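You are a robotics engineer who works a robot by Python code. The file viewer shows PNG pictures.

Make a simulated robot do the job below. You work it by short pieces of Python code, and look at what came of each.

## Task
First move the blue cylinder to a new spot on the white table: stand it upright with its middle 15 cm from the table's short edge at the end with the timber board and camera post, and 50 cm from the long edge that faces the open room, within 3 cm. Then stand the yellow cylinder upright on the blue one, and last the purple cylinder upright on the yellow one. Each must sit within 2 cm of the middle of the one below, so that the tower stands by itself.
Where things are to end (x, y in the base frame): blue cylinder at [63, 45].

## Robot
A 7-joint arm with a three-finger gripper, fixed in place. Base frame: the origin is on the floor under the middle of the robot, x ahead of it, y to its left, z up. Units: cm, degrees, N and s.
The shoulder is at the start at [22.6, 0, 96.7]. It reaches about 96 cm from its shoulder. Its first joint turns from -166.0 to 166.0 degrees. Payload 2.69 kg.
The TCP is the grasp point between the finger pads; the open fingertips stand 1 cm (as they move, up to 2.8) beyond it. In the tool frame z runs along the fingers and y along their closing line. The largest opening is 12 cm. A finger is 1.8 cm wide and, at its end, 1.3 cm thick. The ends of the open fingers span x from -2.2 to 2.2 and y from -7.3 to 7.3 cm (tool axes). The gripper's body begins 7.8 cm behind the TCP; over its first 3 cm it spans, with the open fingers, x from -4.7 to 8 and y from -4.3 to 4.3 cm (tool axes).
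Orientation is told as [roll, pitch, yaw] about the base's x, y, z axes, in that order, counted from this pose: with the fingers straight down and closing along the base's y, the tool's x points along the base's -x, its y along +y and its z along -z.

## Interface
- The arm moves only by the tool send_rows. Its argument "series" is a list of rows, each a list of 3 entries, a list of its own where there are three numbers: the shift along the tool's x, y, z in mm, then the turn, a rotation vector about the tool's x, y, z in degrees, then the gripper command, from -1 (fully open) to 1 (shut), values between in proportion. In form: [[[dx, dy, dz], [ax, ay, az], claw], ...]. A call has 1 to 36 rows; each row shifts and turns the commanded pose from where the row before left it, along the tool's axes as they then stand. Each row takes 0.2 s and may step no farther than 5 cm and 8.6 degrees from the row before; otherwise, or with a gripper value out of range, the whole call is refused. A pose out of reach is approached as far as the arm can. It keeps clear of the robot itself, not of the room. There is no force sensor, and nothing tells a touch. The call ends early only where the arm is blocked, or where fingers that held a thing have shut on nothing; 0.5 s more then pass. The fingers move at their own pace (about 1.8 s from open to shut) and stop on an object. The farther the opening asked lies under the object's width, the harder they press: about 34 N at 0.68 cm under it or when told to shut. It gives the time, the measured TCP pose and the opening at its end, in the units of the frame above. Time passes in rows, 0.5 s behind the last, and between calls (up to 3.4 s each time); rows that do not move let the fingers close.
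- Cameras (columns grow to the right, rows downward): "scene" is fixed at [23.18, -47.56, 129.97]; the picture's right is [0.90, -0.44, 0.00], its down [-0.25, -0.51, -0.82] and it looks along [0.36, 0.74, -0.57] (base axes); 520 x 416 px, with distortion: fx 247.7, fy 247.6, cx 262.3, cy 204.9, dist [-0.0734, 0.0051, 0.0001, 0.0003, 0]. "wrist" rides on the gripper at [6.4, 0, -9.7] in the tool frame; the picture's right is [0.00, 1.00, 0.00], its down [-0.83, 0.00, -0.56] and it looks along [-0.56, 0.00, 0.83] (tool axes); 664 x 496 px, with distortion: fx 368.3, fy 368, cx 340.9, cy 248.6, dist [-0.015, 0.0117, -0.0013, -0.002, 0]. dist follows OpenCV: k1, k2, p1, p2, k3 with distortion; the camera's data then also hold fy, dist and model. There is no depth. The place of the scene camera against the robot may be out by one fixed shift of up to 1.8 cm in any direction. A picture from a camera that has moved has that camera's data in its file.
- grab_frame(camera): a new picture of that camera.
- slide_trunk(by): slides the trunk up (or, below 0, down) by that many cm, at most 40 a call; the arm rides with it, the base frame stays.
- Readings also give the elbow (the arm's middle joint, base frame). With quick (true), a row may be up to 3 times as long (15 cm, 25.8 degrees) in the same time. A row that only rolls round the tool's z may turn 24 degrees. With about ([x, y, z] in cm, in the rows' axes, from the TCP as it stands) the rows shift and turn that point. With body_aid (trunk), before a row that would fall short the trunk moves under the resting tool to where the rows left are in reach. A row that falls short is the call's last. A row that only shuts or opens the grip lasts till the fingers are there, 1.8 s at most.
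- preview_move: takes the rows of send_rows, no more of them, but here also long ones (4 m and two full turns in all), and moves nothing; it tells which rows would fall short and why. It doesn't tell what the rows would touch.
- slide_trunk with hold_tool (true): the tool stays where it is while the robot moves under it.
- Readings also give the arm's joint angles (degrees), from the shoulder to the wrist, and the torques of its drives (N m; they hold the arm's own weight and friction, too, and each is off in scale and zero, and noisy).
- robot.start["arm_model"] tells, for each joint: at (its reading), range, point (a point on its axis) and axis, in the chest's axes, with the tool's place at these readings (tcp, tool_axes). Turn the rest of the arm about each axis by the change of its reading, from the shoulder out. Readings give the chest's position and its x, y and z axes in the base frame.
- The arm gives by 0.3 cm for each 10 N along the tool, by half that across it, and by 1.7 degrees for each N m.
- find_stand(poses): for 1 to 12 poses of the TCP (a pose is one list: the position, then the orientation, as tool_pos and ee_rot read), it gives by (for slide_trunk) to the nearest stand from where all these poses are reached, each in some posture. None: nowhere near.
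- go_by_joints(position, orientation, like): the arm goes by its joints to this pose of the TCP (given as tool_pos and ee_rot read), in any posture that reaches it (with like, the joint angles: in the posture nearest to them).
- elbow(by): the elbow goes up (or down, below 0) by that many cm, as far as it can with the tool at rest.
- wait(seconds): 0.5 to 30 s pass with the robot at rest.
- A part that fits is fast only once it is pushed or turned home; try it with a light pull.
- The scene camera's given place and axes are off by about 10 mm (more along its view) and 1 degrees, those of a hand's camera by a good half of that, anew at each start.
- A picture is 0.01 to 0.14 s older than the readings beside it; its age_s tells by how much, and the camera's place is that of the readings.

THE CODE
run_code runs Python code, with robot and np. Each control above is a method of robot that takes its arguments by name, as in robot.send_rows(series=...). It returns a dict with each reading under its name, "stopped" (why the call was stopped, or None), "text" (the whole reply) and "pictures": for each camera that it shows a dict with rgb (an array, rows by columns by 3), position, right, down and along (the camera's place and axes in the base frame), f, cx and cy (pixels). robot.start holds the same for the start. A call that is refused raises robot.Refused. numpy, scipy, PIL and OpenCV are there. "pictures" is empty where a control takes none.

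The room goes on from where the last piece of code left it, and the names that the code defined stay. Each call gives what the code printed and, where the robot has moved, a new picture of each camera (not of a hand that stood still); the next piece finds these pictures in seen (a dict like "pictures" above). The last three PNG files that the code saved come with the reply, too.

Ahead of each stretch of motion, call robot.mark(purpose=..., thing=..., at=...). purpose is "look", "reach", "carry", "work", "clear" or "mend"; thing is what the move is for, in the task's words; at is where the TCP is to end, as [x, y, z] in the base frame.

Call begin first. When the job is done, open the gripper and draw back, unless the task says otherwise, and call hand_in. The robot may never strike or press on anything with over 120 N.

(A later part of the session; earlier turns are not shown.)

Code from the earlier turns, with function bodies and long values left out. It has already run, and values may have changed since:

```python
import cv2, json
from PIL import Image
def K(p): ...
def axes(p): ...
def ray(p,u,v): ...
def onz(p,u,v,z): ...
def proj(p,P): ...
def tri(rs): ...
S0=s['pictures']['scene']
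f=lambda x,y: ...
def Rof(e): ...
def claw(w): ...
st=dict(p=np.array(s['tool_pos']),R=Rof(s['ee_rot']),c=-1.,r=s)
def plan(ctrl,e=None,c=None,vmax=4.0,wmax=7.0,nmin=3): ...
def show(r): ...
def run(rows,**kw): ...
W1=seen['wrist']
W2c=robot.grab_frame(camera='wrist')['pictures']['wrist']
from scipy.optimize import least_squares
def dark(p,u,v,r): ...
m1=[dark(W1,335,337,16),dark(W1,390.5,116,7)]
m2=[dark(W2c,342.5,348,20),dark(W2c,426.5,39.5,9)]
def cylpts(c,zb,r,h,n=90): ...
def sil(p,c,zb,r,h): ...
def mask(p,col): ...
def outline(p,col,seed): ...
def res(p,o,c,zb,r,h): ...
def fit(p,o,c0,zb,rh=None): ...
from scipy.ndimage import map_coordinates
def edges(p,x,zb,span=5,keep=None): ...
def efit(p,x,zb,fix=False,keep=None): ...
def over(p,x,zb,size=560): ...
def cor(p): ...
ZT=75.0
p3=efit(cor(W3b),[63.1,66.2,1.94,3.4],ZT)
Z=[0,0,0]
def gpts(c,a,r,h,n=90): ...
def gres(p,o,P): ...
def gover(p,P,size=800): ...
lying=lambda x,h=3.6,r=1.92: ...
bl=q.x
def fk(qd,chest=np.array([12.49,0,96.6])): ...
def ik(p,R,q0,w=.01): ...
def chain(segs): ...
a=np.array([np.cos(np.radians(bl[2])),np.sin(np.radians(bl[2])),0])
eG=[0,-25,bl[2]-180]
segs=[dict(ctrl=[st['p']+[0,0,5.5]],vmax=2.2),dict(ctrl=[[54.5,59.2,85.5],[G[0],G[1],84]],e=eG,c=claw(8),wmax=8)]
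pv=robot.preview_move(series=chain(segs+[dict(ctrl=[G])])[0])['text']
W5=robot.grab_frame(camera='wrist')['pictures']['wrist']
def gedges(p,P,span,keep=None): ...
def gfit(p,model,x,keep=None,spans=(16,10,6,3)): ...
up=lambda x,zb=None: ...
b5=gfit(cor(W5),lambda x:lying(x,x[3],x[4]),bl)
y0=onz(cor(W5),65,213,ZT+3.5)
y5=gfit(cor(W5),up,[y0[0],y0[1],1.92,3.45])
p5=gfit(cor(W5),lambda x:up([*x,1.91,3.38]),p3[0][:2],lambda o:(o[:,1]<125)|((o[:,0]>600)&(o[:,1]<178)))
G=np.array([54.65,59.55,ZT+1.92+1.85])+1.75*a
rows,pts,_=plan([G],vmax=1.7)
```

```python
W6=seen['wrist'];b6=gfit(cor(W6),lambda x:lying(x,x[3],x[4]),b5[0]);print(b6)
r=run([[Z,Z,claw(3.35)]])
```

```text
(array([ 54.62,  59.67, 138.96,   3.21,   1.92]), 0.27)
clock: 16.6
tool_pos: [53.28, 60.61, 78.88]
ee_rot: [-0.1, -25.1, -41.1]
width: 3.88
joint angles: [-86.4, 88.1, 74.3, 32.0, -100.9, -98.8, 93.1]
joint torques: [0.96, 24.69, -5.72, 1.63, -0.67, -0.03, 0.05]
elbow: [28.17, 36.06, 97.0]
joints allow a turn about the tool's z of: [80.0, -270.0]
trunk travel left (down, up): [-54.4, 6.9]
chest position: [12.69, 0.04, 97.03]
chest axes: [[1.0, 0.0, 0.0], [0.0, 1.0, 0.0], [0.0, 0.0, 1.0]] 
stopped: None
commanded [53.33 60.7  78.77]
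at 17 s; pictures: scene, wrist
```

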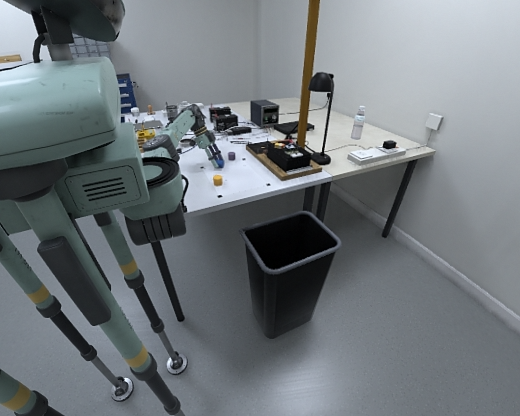

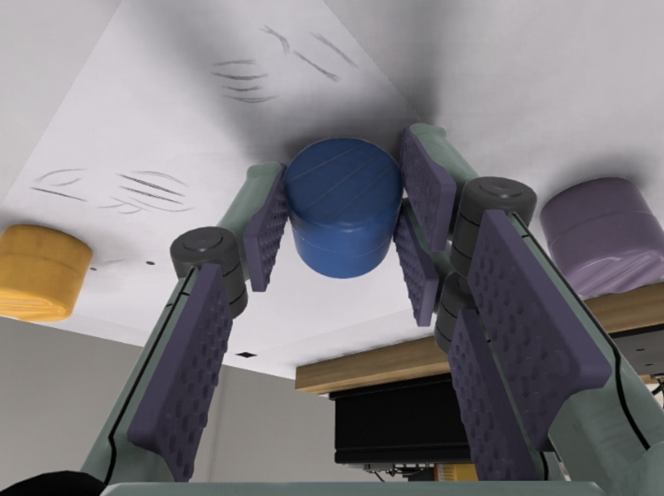

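```python
W7=seen['wrist'];r=st['r'];Rm=Rof(r['ee_rot'])
keepb=lambda o:(o[:,1]<160)|(o[:,1]>228)
b7=gfit(cor(W7),lambda x:lying([x[0],x[1],138.9],3.21,1.92),b6[0][:2],keepb,(5,3));print(b7)
cin=Rm.T@(np.array([*b7[0],ZT+1.92])-r['tool_pos']);ain=Rm.T@a;print(cin,ain)
eP=[0,65,-95];RP=Rof(eP);print(RP@ain)
Pb=np.array([63,45,ZT+1.75])-RP@cin;print(Pb)
segs=[dict(ctrl=[st['p']+[.3,-.6,7],[58,52,88],Pb+[0,0,9],Pb+[0,0,3]],e=eP,wmax=7.5)]
rows,pts=chain(segs)
pv=robot.preview_move(series=chain(segs+[dict(ctrl=[Pb])])[0])['text'];print(len(rows),pv)
if 'every row' in pv:
    robot.mark(purpose='carry',thing='blue cylinder',at=Pb.tolist());r=run(rows)
```

```text
(array([54.58, 59.46]), 0.77)
[-0.74 -0.    2.51] [ 0.91  0.   -0.42]
[ 0. -0.  1.]
[62.83 43.04 78.48]
21 every row is in reach
clock: 21.1
tool_pos: [62.93, 42.84, 81.62]
ee_rot: [0.5, 64.7, -94.4]
width: 3.88
joint angles: [-82.1, 108.5, 110.9, 115.5, -41.9, -97.2, 56.2]
joint torques: [0.44, 16.67, -9.2, -2.17, 1.28, -0.8, 0.05]
elbow: [30.67, 33.91, 107.17]
joints allow a turn about the tool's z of: [30.0, -310.0]
trunk travel left (down, up): [-54.4, 6.9]
chest position: [12.65, 0.01, 96.75]
chest axes: [[1.0, 0.0, -0.0001], [0.0, 1.0, 0.0], [0.0001, 0.0, 1.0]] 
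stopped: None
commanded [62.83 43.04 81.48]
at 21 s; pictures: scene, wrist
```

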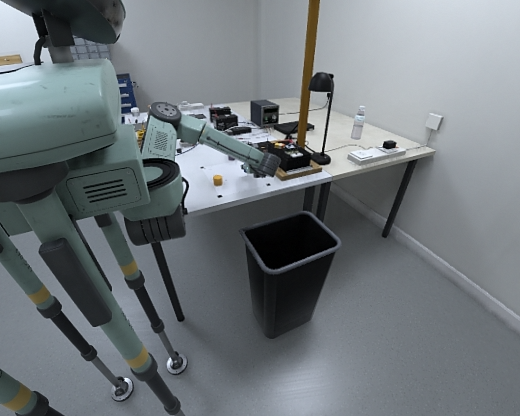

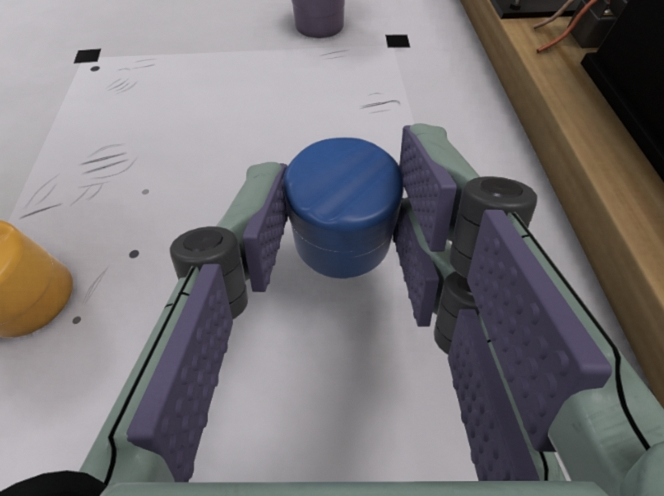

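```python
W8=seen['wrist']
print('mark2',onz(cor(W8),*dark(W8,398,41,18),ZT),'dot',tri([ray(cor(W8),*dark(W8,145,191.5,7)),ray(cor(W1),*m1[1]),ray(cor(W2c),*m2[1])]))
rows,pts,_=plan([Pb+[0,.15,-.15]],vmax=1.0);r=run(rows)
```

```text
mark2 [68.87 63.66 75.  ] dot (array([52.91, 50.31, 75.09]), [np.float64(0.049911567344667895), np.float64(0.08258408145578251), np.float64(0.07961297054956944)])
clock: 22.5
tool_pos: [62.83, 43.06, 78.48]
ee_rot: [0.6, 65.1, -94.5]
width: 3.88
joint angles: [-80.5, 106.3, 114.7, 114.4, -39.2, -96.8, 53.6]
joint torques: [0.79, 15.13, -7.84, -1.31, 0.73, -0.65, 0.04]
elbow: [31.88, 33.92, 105.18]
joints allow a turn about the tool's z of: [130.0, -310.0]
trunk travel left (down, up): [-54.4, 6.9]
chest position: [12.52, -0.01, 96.74]
chest axes: [[1.0, 0.0, 0.0001], [0.0, 1.0, 0.0], [-0.0001, 0.0, 1.0]] 
stopped: None
commanded [62.83 43.19 78.33]
at 23 s; pictures: scene, wrist
```

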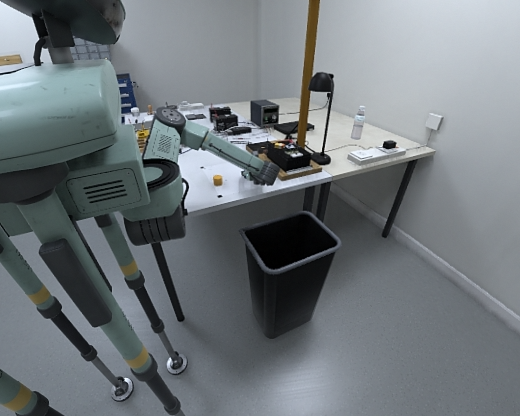

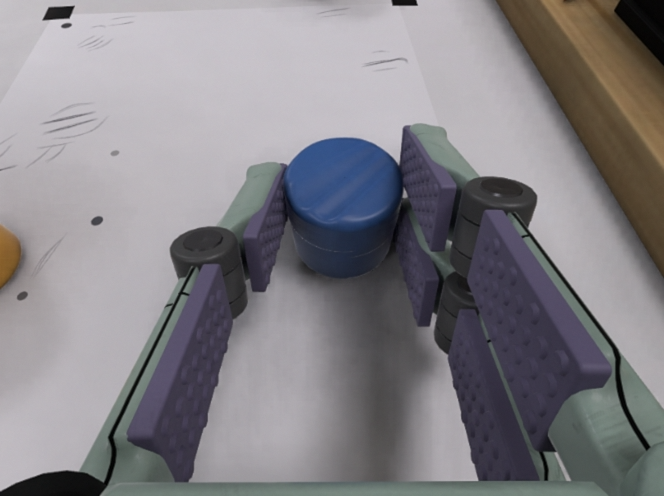

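```python
Y=y5[0][:2];eY=[0,0,-110]
robot.mark(purpose='clear',thing='blue cylinder',at=(st['p']+[0,-.5,5]).tolist())
st['c']=claw(8.5)
rows,_=chain([dict(ctrl=[st['p']+[0,-.5,5]],vmax=2.0)])
r=run([[Z,Z,claw(8.5)]]+rows)
W9=robot.grab_frame(camera='wrist')['pictures']['wrist']
b9=gfit(cor(W9),up,[63,45,1.92,3.35],None,(8,5,3));print(b9)
Image.fromarray(gover(cor(W9),up(b9[0]),600)).save('w.png')
rows,pts=chain([dict(ctrl=[st['p']+[-1,0,4],[*Y,89],[*Y,84]],e=eY,wmax=7.8)])
pv=robot.preview_move(series=rows)['text'];print(len(rows),pv)
if 'every row' in pv and b9[1]<.6:
    robot.mark(purpose='reach',thing='yellow cylinder',at=[*Y,78.5]);r=run(rows)
```

```text
clock: 24.8
tool_pos: [63.05, 42.38, 83.34]
ee_rot: [0.8, 65.1, -94.2]
width: 8.51
joint angles: [-82.3, 110.2, 109.2, 115.9, -43.6, -97.7, 57.0]
joint torques: [1.14, 16.59, -8.83, -2.53, 1.28, -0.88, -0.01]
elbow: [30.44, 33.33, 108.09]
joints allow a turn about the tool's z of: [20.0, -310.0]
trunk travel left (down, up): [-54.4, 6.9]
chest position: [12.53, -0.01, 96.73]
chest axes: [[1.0, 0.0, 0.0], [0.0, 1.0, 0.0], [0.0, 0.0, 1.0]] 
stopped: None
commanded [62.83 42.69 83.33]
(array([63.  , 44.85,  1.9 ,  3.42]), 0.45)
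13 every row is in reach
clock: 27.8
tool_pos: [49.05, 44.07, 84.02]
ee_rot: [0.0, -0.1, -109.8]
width: 8.51
joint angles: [-109.3, 102.1, 84.5, 98.1, -102.7, -93.6, 120.0]
joint torques: [0.83, 16.69, -10.44, -2.04, 0.1, 0.14, 0.0]
elbow: [14.46, 34.2, 104.51]
joints allow a turn about the tool's z of: [50.0, -120.0]
trunk travel left (down, up): [-54.4, 6.9]
chest position: [12.53, -0.01, 96.73]
chest axes: [[1.0, 0.0, 0.0], [0.0, 1.0, 0.0], [0.0, 0.0, 1.0]] 
stopped: None
commanded [48.91 44.27 84.  ]
at 28 s; pictures: scene, wrist, w.png
```

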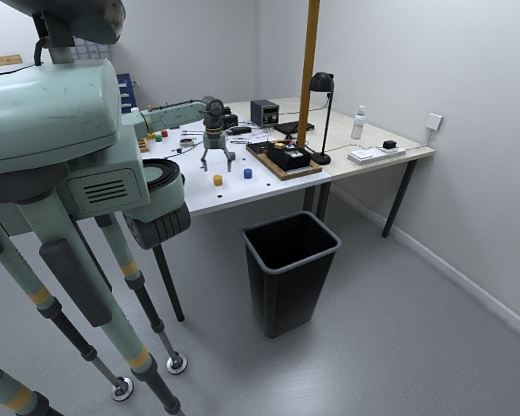

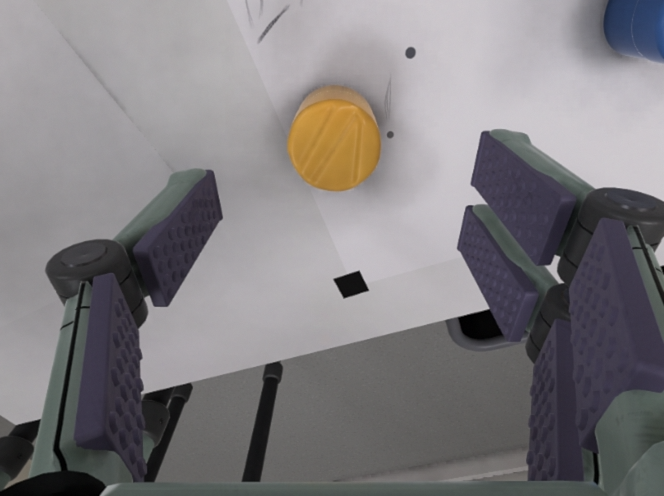

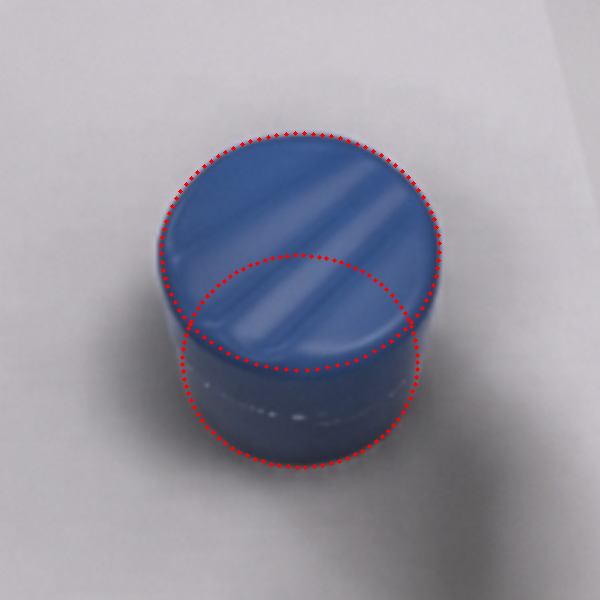

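```python
W10=robot.grab_frame(camera='wrist')['pictures']['wrist']
y10=gfit(cor(W10),up,y5[0],None,(10,6,3));print(y10)
if np.linalg.norm(y10[0][:2]-Y)<.7 and y10[1]<.6:
    Y=y10[0][:2]
    robot.mark(purpose='reach',thing='yellow cylinder',at=[*Y,78.45])
    rows,pts,_=plan([[Y[0]-.05,Y[1]+.1,78.45]],vmax=1.8);r=run(rows)
```

```text
(array([48.45, 43.54,  2.36,  0.05]), 0.22)
at 28 s; pictures: none, as the robot has not moved
```

```python
y10=gfit(cor(W10),lambda x:up([*x,1.93,3.4]),Y,None,(10,6,3));print(y10,onz(cor(W10),334.5,145,78.45))
Image.fromarray(gover(cor(W10),up([*y10[0],1.93,3.4]),600)).save('w.png')
if np.linalg.norm(y10[0][:2]-Y)<.7 and y10[1]<1:
    Y=y10[0][:2]
    robot.mark(purpose='reach',thing='yellow cylinder',at=[*Y,78.45])
    rows,pts,_=plan([[Y[0]-.05,Y[1]+.1,78.45]],vmax=1.8);r=run(rows)
```

```text
(array([48.88, 44.53]), 0.7) [48.96 44.69 78.45]
clock: 29.2
tool_pos: [48.73, 44.27, 78.37]
ee_rot: [0.0, 0.0, -109.8]
width: 8.51
joint angles: [-109.7, 98.1, 89.2, 99.8, -98.0, -89.4, 119.6]
joint torques: [0.49, 16.7, -10.58, -1.17, 0.04, 0.1, 0.08]
elbow: [14.11, 34.72, 101.66]
joints allow a turn about the tool's z of: [50.0, -220.0]
trunk travel left (down, up): [-54.4, 6.9]
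chest position: [12.53, -0.01, 96.7]
chest axes: [[1.0, 0.0, 0.0], [0.0, 1.0, 0.0], [0.0, 0.0, 1.0]] 
stopped: None
commanded [48.83 44.63 78.45]
at 29 s; pictures: scene, wrist, w.png
```

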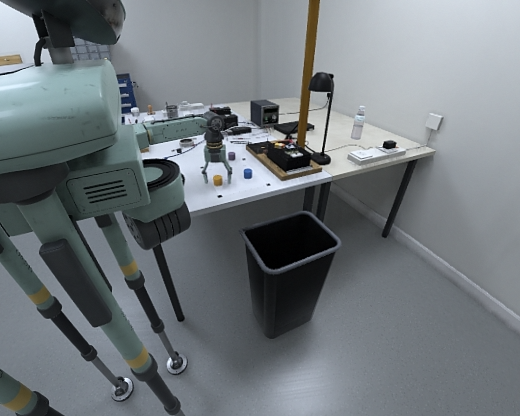

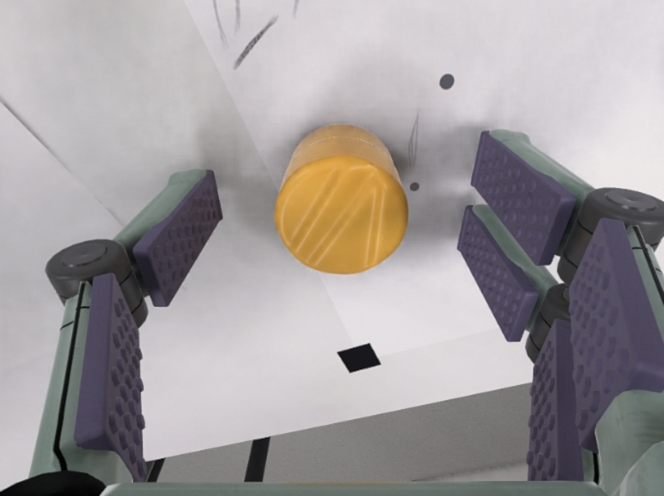

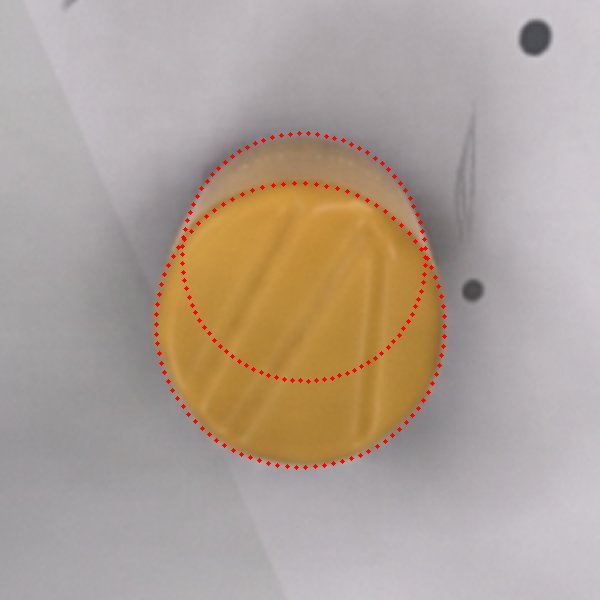

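```python
r=run([[Z,Z,claw(3.35)]]);zg=r['tool_pos'][2]
W11=robot.grab_frame(camera='wrist')['pictures']['wrist']
y11=gfit(cor(W11),lambda x:up([*x,1.93,3.4]),Y,None,(10,6,3));print(y11)
offY=y11[0]-np.array(r['tool_pos'][:2]);print(offY)
Image.fromarray(gover(cor(W11),up([*y11[0],1.93,3.4]),700)).save('w.png')
B=b9[0][:2]
if 3.55<r['width']<4.2 and np.linalg.norm(offY)<.8:
    t=B-offY
    robot.mark(purpose='carry',thing='yellow cylinder',at=[*t,zg+3.5])
    rows,pts,_=plan([st['p']+[0,0,7],[54,44.6,87],[*t,87],[*t,85]],vmax=2.8);print(pts);r=run(rows)
```

```text
clock: 30.7
tool_pos: [48.73, 44.27, 78.38]
ee_rot: [-0.1, 0.0, -109.8]
width: 3.92
joint angles: [-109.7, 98.1, 89.2, 99.8, -97.9, -89.4, 119.6]
joint torques: [0.86, 16.96, -10.57, -1.55, 0.03, 0.05, 0.07]
elbow: [14.11, 34.72, 101.66]
joints allow a turn about the tool's z of: [50.0, -220.0]
trunk travel left (down, up): [-54.4, 6.9]
chest position: [12.53, -0.01, 96.7]
chest axes: [[1.0, 0.0, 0.0], [0.0, 1.0, 0.0], [0.0, 0.0, 1.0]] 
stopped: None
commanded [48.83 44.63 78.45]
(array([48.86, 44.55]), 0.71)
[0.13 0.28]
[[48.83 44.63 78.93]
 [48.89 44.63 80.23]
 [49.17 44.63 82.16]
 [50.06 44.63 84.39]
 [52.13 44.62 86.03]
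 [54.84 44.6  86.6 ]
 [57.52 44.59 86.8 ]
 [59.93 44.58 86.74]
 [61.83 44.58 86.3 ]
 [62.79 44.58 85.46]
 [62.88 44.58 85.  ]]
clock: 33.3
tool_pos: [62.9, 44.55, 84.99]
ee_rot: [-0.1, 0.2, -109.8]
width: 3.92
joint angles: [-86.7, 102.8, 88.1, 76.1, -101.8, -94.9, 119.7]
joint torques: [0.42, 20.3, -10.08, -1.84, 0.13, 0.12, 0.0]
elbow: [28.15, 34.82, 104.91]
joints allow a turn about the tool's z of: [50.0, -190.0]
trunk travel left (down, up): [-54.4, 6.9]
chest position: [12.53, -0.01, 96.71]
chest axes: [[1.0, 0.0, 0.0], [0.0, 1.0, 0.0], [0.0, 0.0, 1.0]] 
stopped: None
commanded [62.88 44.58 85.  ]
at 33 s; pictures: scene, wrist, w.png
```

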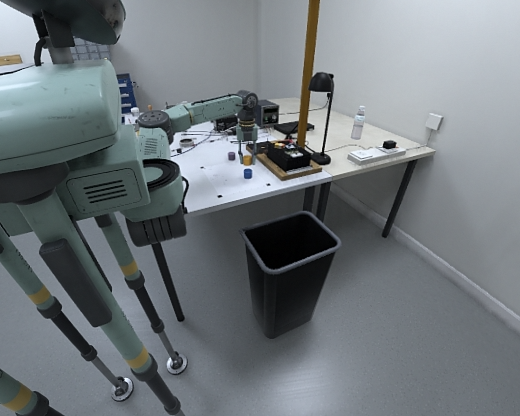

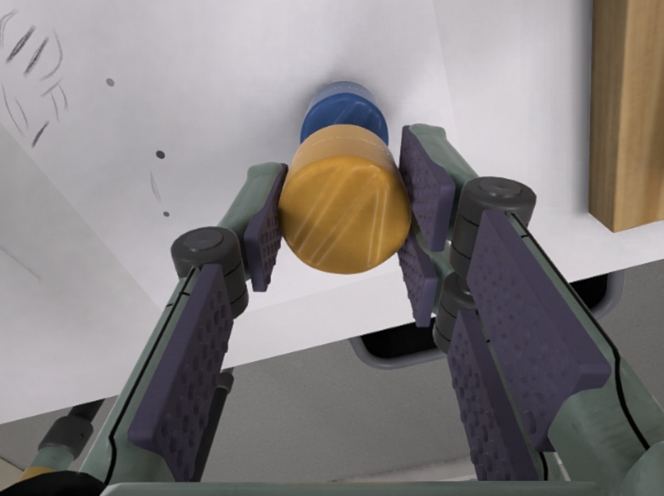

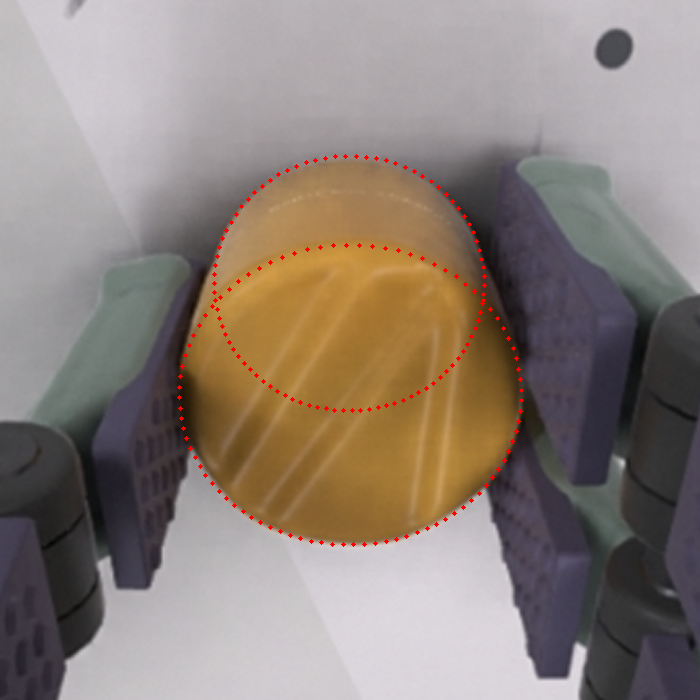

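```python
W12=robot.grab_frame(camera='wrist')['pictures']['wrist']
b12=gfit(cor(W12),lambda x:up([*x,1.92,3.4]),B,lambda o:(o[:,1]<118)|((abs(o[:,0]-344)>39)&(o[:,1]<140)),(6,4,3));print(b12)
Image.fromarray(gover(cor(W12),up([*b12[0],1.92,3.4]),700)).save('w.png')
if np.linalg.norm(b12[0]-B)<.6:
    B=.6*b12[0]+.4*B;t=B-offY
    rows,pts,_=plan([[t[0]+.03,t[1]+.05,zg+3.42]],vmax=1.0);r=run(rows)
```

```text
(array([63.08, 44.79]), 0.26)
clock: 34.5
tool_pos: [62.93, 44.39, 81.9]
ee_rot: [0.0, 0.3, -109.8]
width: 3.92
joint angles: [-86.9, 100.0, 89.1, 77.4, -99.4, -92.9, 119.0]
joint torques: [1.31, 17.68, -8.58, -1.86, 0.06, 0.1, 0.11]
elbow: [28.04, 35.22, 102.81]
joints allow a turn about the tool's z of: [50.0, -250.0]
trunk travel left (down, up): [-54.4, 6.9]
chest position: [12.5, -0.03, 96.73]
chest axes: [[1.0, 0.0, 0.0004], [0.0, 1.0, 0.0003], [-0.0004, -0.0003, 1.0]] 
stopped: None
commanded [62.96 44.59 81.8 ]
at 35 s; pictures: scene, wrist, w.png
```

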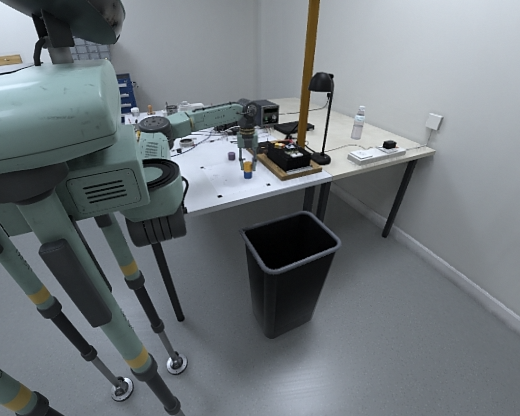

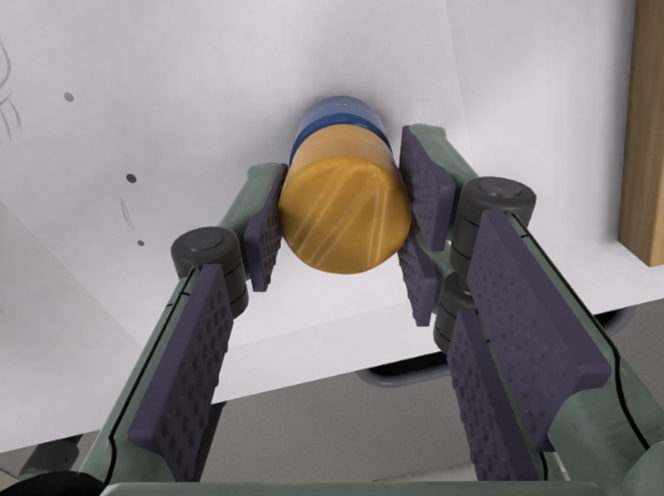

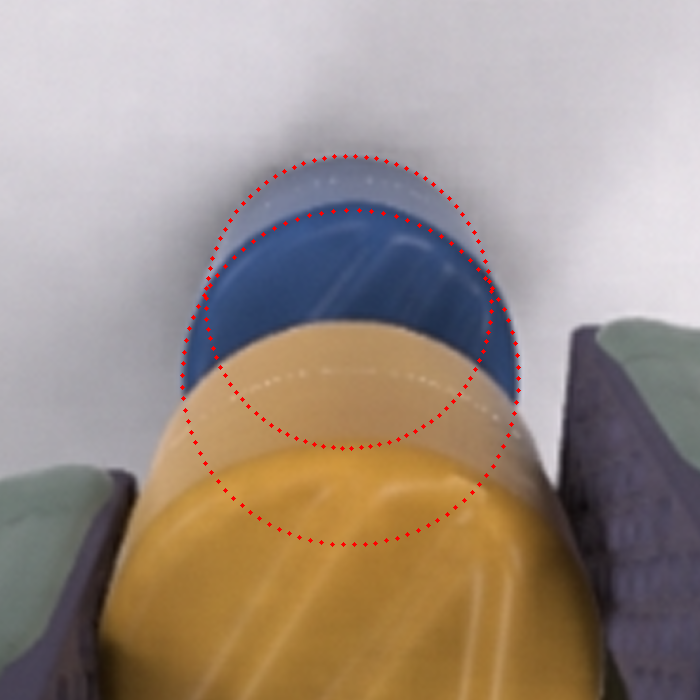

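```python
U=np.array([63.2,66.05]);eU=[0,22,-121];dU=np.array([np.cos(np.radians(59)),np.sin(np.radians(59))])
GU=np.array([*(U-.55*dU),78.75])
st['c']=claw(8.5)
segs=[dict(ctrl=[st['p']+[0,0,5],st['p']+[0,0,9],[62.7,55,89.5],[*(GU[:2]-.5*dU),86],[*GU[:2],83.7]],e=eU,vmax=3.2)]
rows,pts=chain(segs);print(pts)
pv=robot.preview_move(series=chain(segs+[dict(ctrl=[GU])])[0])['text'];print(len(rows),pv)
if 'every row' in pv:
    robot.mark(purpose='clear',thing='yellow cylinder',at=st['p'].tolist())
    r=run([[Z,Z,claw(8.5)]])
    robot.mark(purpose='reach',thing='purple cylinder',at=GU.tolist());r=run(rows)
```

```text
[[62.96 44.59 82.23]
 [62.96 44.59 83.43]
 [62.96 44.62 85.28]
 [62.95 44.88 87.62]
 [62.91 46.51 89.66]
 [62.84 49.48 89.96]
 [62.78 52.59 89.56]
 [62.73 55.65 88.88]
 [62.71 58.54 88.07]
 [62.7  61.13 87.16]
 [62.73 63.26 86.15]
 [62.79 64.75 85.07]
 [62.87 65.45 84.11]
 [62.92 65.58 83.7 ]]
14 every row is in reach
clock: 35.7
tool_pos: [63.01, 44.49, 81.73]
ee_rot: [0.0, 0.1, -109.7]
width: 8.46
joint angles: [-86.9, 99.8, 89.2, 77.4, -99.3, -92.8, 118.9]
joint torques: [0.9, 20.32, -10.17, -1.59, 0.03, 0.06, 0.05]
elbow: [28.02, 34.89, 102.79]
joints allow a turn about the tool's z of: [50.0, -250.0]
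trunk travel left (down, up): [-54.4, 6.9]
chest position: [12.53, -0.01, 96.71]
chest axes: [[1.0, 0.0, 0.0], [0.0, 1.0, 0.0], [0.0, 0.0, 1.0]] 
stopped: None
commanded [62.96 44.59 81.8 ]
clock: 38.9
tool_pos: [62.96, 65.43, 83.6]
ee_rot: [0.1, 21.8, -120.7]
width: 8.46
joint angles: [-82.3, 98.3, 90.5, 47.7, -87.2, -75.4, 154.4]
joint torques: [0.4, 24.41, -7.58, -0.98, 0.33, 0.69, -0.02]
elbow: [30.91, 34.46, 101.7]
joints allow a turn about the tool's z of: [10.0, -330.0]
trunk travel left (down, up): [-54.4, 6.9]
chest position: [12.53, -0.01, 96.72]
chest axes: [[1.0, 0.0, 0.0], [0.0, 1.0, 0.0], [0.0, 0.0, 1.0]] 
stopped: None
commanded [62.92 65.58 83.7 ]
at 39 s; pictures: scene, wrist
```

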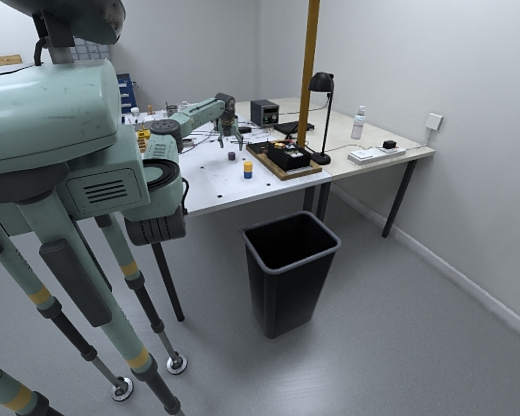

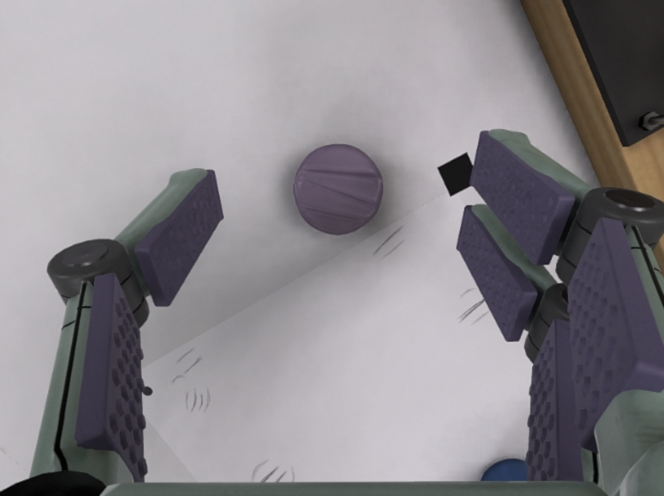

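```python
W13=robot.grab_frame(camera='wrist')['pictures']['wrist']
p13=gfit(cor(W13),lambda x:up([*x,1.93,3.4]),U,None,(10,6,3));print(p13)
if np.linalg.norm(p13[0]-U)<.7 and p13[1]<1:
    U=.7*p13[0]+.3*U;GU=np.array([*(U-.5*dU),78.8])
    robot.mark(purpose='reach',thing='purple cylinder',at=GU.tolist())
    rows,pts,_=plan([GU],vmax=1.7);r=run(rows)
```

```text
(array([63.23, 66.28]), 0.26)
clock: 40.2
tool_pos: [63.02, 65.52, 78.7]
ee_rot: [0.1, 21.8, -120.7]
width: 8.46
joint angles: [-83.0, 94.1, 91.2, 49.4, -84.2, -72.2, 153.0]
joint torques: [0.6, 24.49, -8.1, -0.72, 0.32, 0.67, -0.01]
elbow: [30.52, 35.29, 99.23]
joints allow a turn about the tool's z of: [20.0, -330.0]
trunk travel left (down, up): [-54.4, 6.9]
chest position: [12.53, -0.01, 96.72]
chest axes: [[1.0, 0.0, 0.0], [0.0, 1.0, 0.0], [0.0, 0.0, 1.0]] 
stopped: None
commanded [62.97 65.78 78.8 ]
at 40 s; pictures: scene, wrist
```

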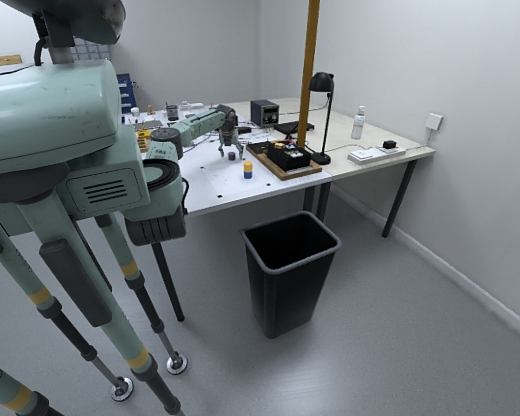

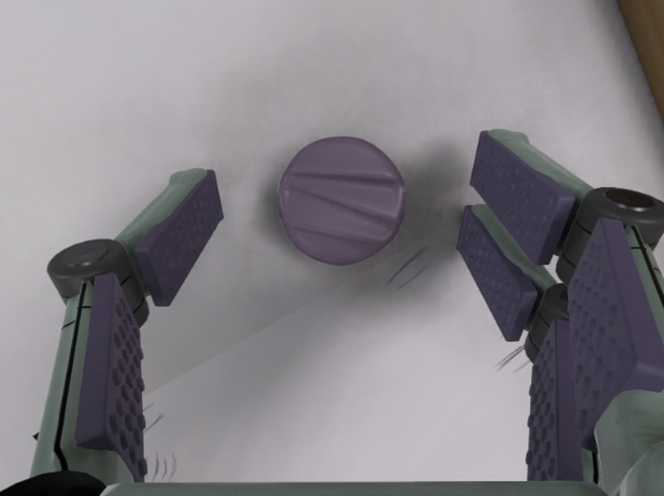

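```python
W14=seen['wrist'];S14=seen['scene']
r=run([[Z,Z,claw(3.35)]]);zu=r['tool_pos'][2]
W15=robot.grab_frame(camera='wrist')['pictures']['wrist']
p15=gfit(cor(W15),lambda x:up([*x,1.95,3.4]),U,lambda o:abs(o[:,0]-344)<54,(10,6,3));print(p15)
offU=p15[0]-np.array(r['tool_pos'][:2]);print(offU)
Image.fromarray(gover(cor(W15),up([*p15[0],1.95,3.4]),700)).save('w.png')
YT=np.array([63.08,44.75])
if 3.55<r['width']<4.2 and np.linalg.norm(offU)<1.2:
    t=YT-offU
    robot.mark(purpose='carry',thing='purple cylinder',at=[*t,zu+7])
    rows,pts,_=plan([st['p']+[0,-.5,8],[63,56,91],[*t,91],[*t,88.7]],vmax=3.0);print(pts);r=run(rows)
```

```text
clock: 41.8
tool_pos: [63.02, 65.52, 78.72]
ee_rot: [0.1, 21.8, -120.7]
width: 3.87
joint angles: [-83.1, 94.1, 91.1, 49.4, -84.2, -72.2, 153.0]
joint torques: [0.74, 24.25, -7.94, -0.94, 0.29, 0.58, 0.04]
elbow: [30.2, 35.28, 99.17]
joints allow a turn about the tool's z of: [20.0, -330.0]
trunk travel left (down, up): [-54.4, 6.9]
chest position: [12.53, -0.01, 96.72]
chest axes: [[1.0, 0.0, 0.0], [0.0, 1.0, 0.0], [0.0, 0.0, 1.0]] 
stopped: None
commanded [62.97 65.78 78.8 ]
(array([63.35, 66.23]), 1.21)
[0.33 0.71]
[[62.97 65.75 79.17]
 [62.97 65.64 80.2 ]
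 [62.97 65.35 81.78]
 [62.97 64.7  83.74]
 [62.97 63.46 85.83]
 [62.97 61.5  87.65]
 [62.96 58.98 88.95]
 [62.94 56.2  89.77]
 [62.91 53.41 90.28]
 [62.87 50.74 90.57]
 [62.83 48.31 90.61]
 [62.79 46.25 90.39]
 [62.76 44.75 89.84]
 [62.75 44.1  89.06]
 [62.75 44.04 88.7 ]]
clock: 45.2
tool_pos: [62.72, 43.96, 88.78]
ee_rot: [0.1, 21.9, -120.7]
width: 3.87
joint angles: [-96.5, 107.9, 85.3, 97.4, -89.1, -81.7, 117.8]
joint torques: [0.3, 16.67, -10.87, -3.45, 0.5, 0.36, 0.1]
elbow: [22.29, 34.29, 108.02]
joints allow a turn about the tool's z of: [50.0, -290.0]
trunk travel left (down, up): [-54.4, 6.9]
chest position: [12.53, -0.02, 96.78]
chest axes: [[1.0, 0.0, 0.0001], [0.0, 1.0, 0.0001], [-0.0001, -0.0001, 1.0]] 
stopped: None
commanded [62.75 44.04 88.7 ]
at 45 s; pictures: scene, wrist, w.png
```

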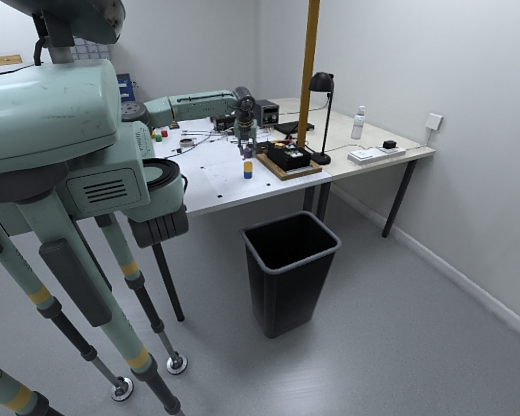

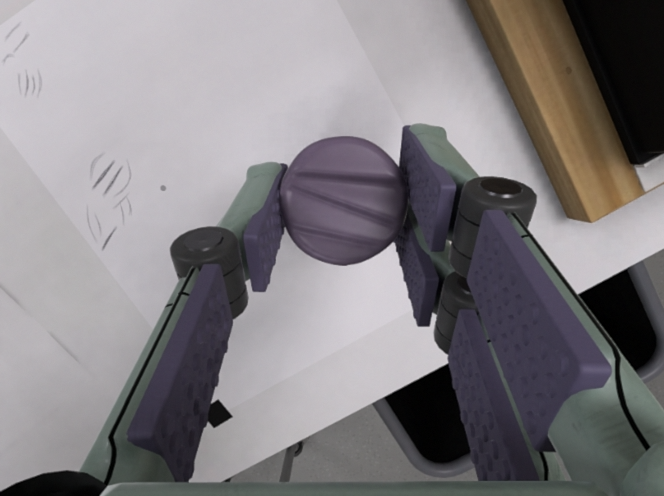

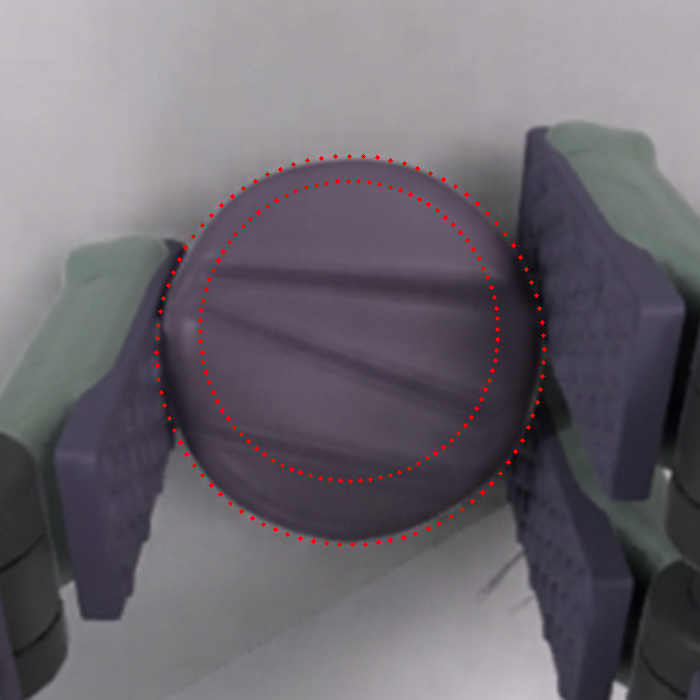

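```python
S16=robot.grab_frame(camera='scene')['pictures']['scene']
Image.fromarray(np.hstack([x['rgb'][130:190,222:272] for x in (S14,S16)])).resize((100*15,60*15),Image.BICUBIC).save('s2.png')
```

```text
at 45 s; pictures: s2.png
```

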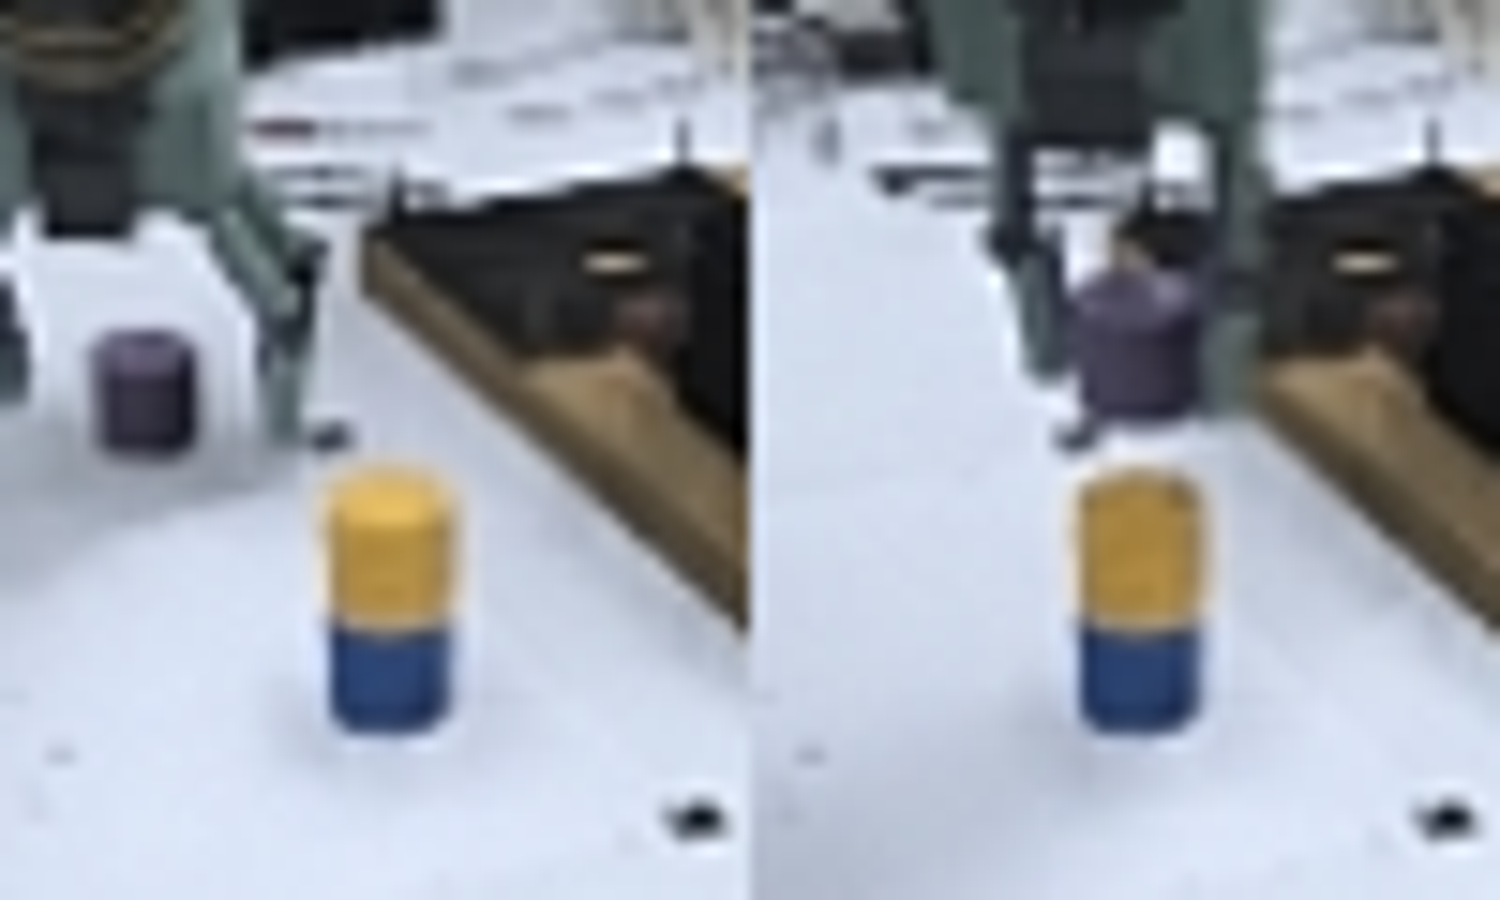

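```python
rows,pts,_=plan([[t[0]+.04,t[1]+.15,zu+6.94]],vmax=.95);r=run(rows)
S17=robot.grab_frame(camera='scene')['pictures']['scene']
Image.fromarray(S17['rgb'][130:190,222:272]).resize((50*15,60*15),Image.BICUBIC).save('s2.png')
```

```text
clock: 46.5
tool_pos: [62.77, 43.97, 86.04]
ee_rot: [0.0, 22.0, -120.7]
width: 3.87
joint angles: [-96.5, 105.5, 87.2, 98.9, -86.2, -80.2, 116.2]
joint torques: [1.09, 14.19, -8.09, -2.02, 0.17, 0.26, 0.02]
elbow: [22.46, 34.88, 106.78]
joints allow a turn about the tool's z of: [50.0, -290.0]
trunk travel left (down, up): [-54.4, 6.9]
chest position: [12.5, -0.03, 96.79]
chest axes: [[1.0, 0.0, 0.0004], [0.0, 1.0, 0.0003], [-0.0004, -0.0003, 1.0]] 
stopped: None
commanded [62.79 44.19 85.66]
at 47 s; pictures: scene, wrist, s2.png
```

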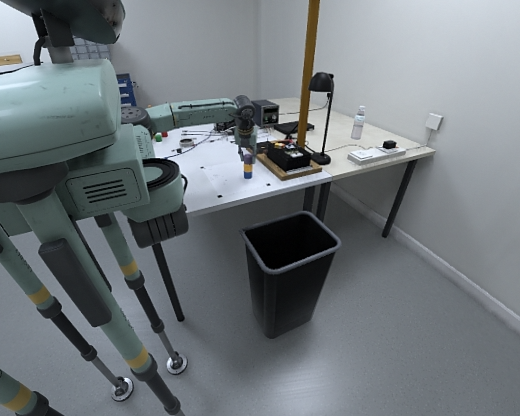

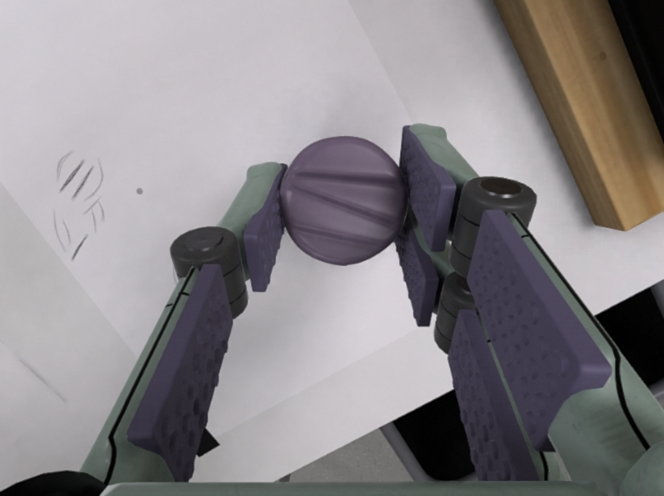

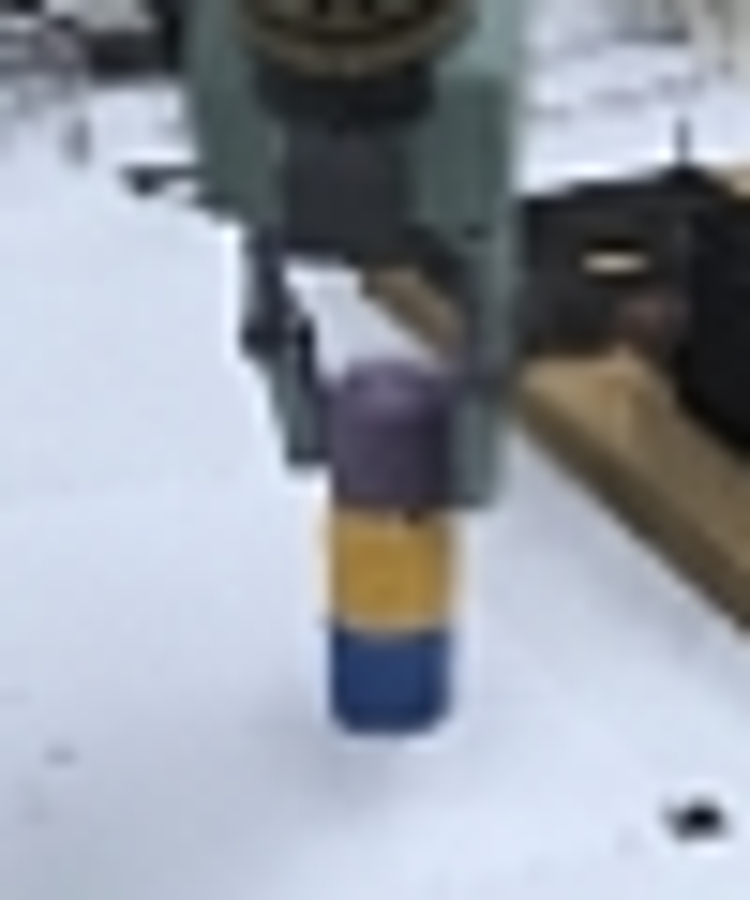

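```python
end=[53,46,99]
robot.mark(purpose='clear',thing='purple cylinder',at=end)
st['c']=claw(9.5)
rows,pts,_=plan([st['p']+[0,0,6],st['p']+[0,0,9],st['p']+[0,0,12],end],vmax=3.0);print(pts)
pv=robot.preview_move(series=rows)['text'];print(pv)
if 'every row' in pv: r=run([[Z,Z,claw(9.5)]]+rows)
```

```text
[[62.79 44.19 86.14]
 [62.79 44.19 87.47]
 [62.79 44.19 89.44]
 [62.79 44.19 91.89]
 [62.79 44.19 94.61]
 [61.52 44.43 96.92]
 [59.02 44.89 97.87]
 [56.67 45.32 98.41]
 [54.76 45.68 98.74]
 [53.47 45.91 98.93]
 [53.   46.   99.  ]]
every row is in reach
clock: 50.2
tool_pos: [52.92, 45.99, 99.01]
ee_rot: [0.1, 22.1, -120.8]
width: 9.54
joint angles: [-109.6, 109.2, 69.7, 99.0, -95.1, -92.5, 127.7]
joint torques: [1.27, 15.93, -9.85, -3.33, 0.42, 0.35, 0.08]
elbow: [14.25, 32.82, 109.59]
joints allow a turn about the tool's z of: [40.0, -50.0]
trunk travel left (down, up): [-54.4, 6.9]
chest position: [12.53, -0.01, 96.71]
chest axes: [[1.0, 0.0, -0.0001], [0.0, 1.0, 0.0], [0.0001, 0.0, 1.0]] 
stopped: None
commanded [53. 46. 99.]
at 50 s; pictures: scene, wrist
```

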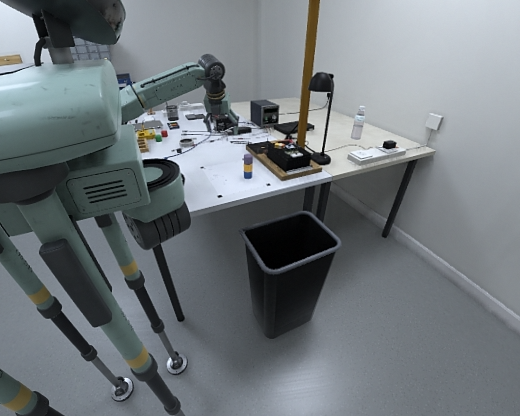

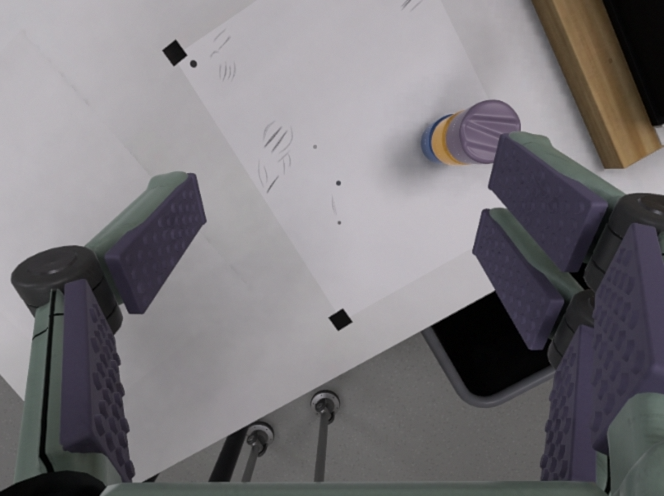

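```python
WF=cor(robot.grab_frame(camera='wrist')['pictures']['wrist']);SF=robot.grab_frame(camera='scene')['pictures']['scene']
print('purple top',onz(WF,490,131,85.8),'short edge',onz(WF,420,330,ZT),onz(WF,245,427,ZT),'long edge',onz(WF,1,376,ZT))
P=np.vstack([cylpts([63.05,44.8],ZT+3.6*i,1.92,3.6,30) for i in range(3)])
Image.fromarray(gover(WF,P,800)).save('w.png')
Image.fromarray(np.vstack([x['rgb'][95:215,115:445] for x in (S0,SF)])).resize((330*5,240*5),Image.BICUBIC).save('s2.png')
```

```text
purple top [63.1  44.72 85.8 ] short edge [52.73 29.72 75.  ] [31.3  29.43 75.  ] long edge [13.02 47.32 75.  ]
at 50 s; pictures: w.png, s2.png
```

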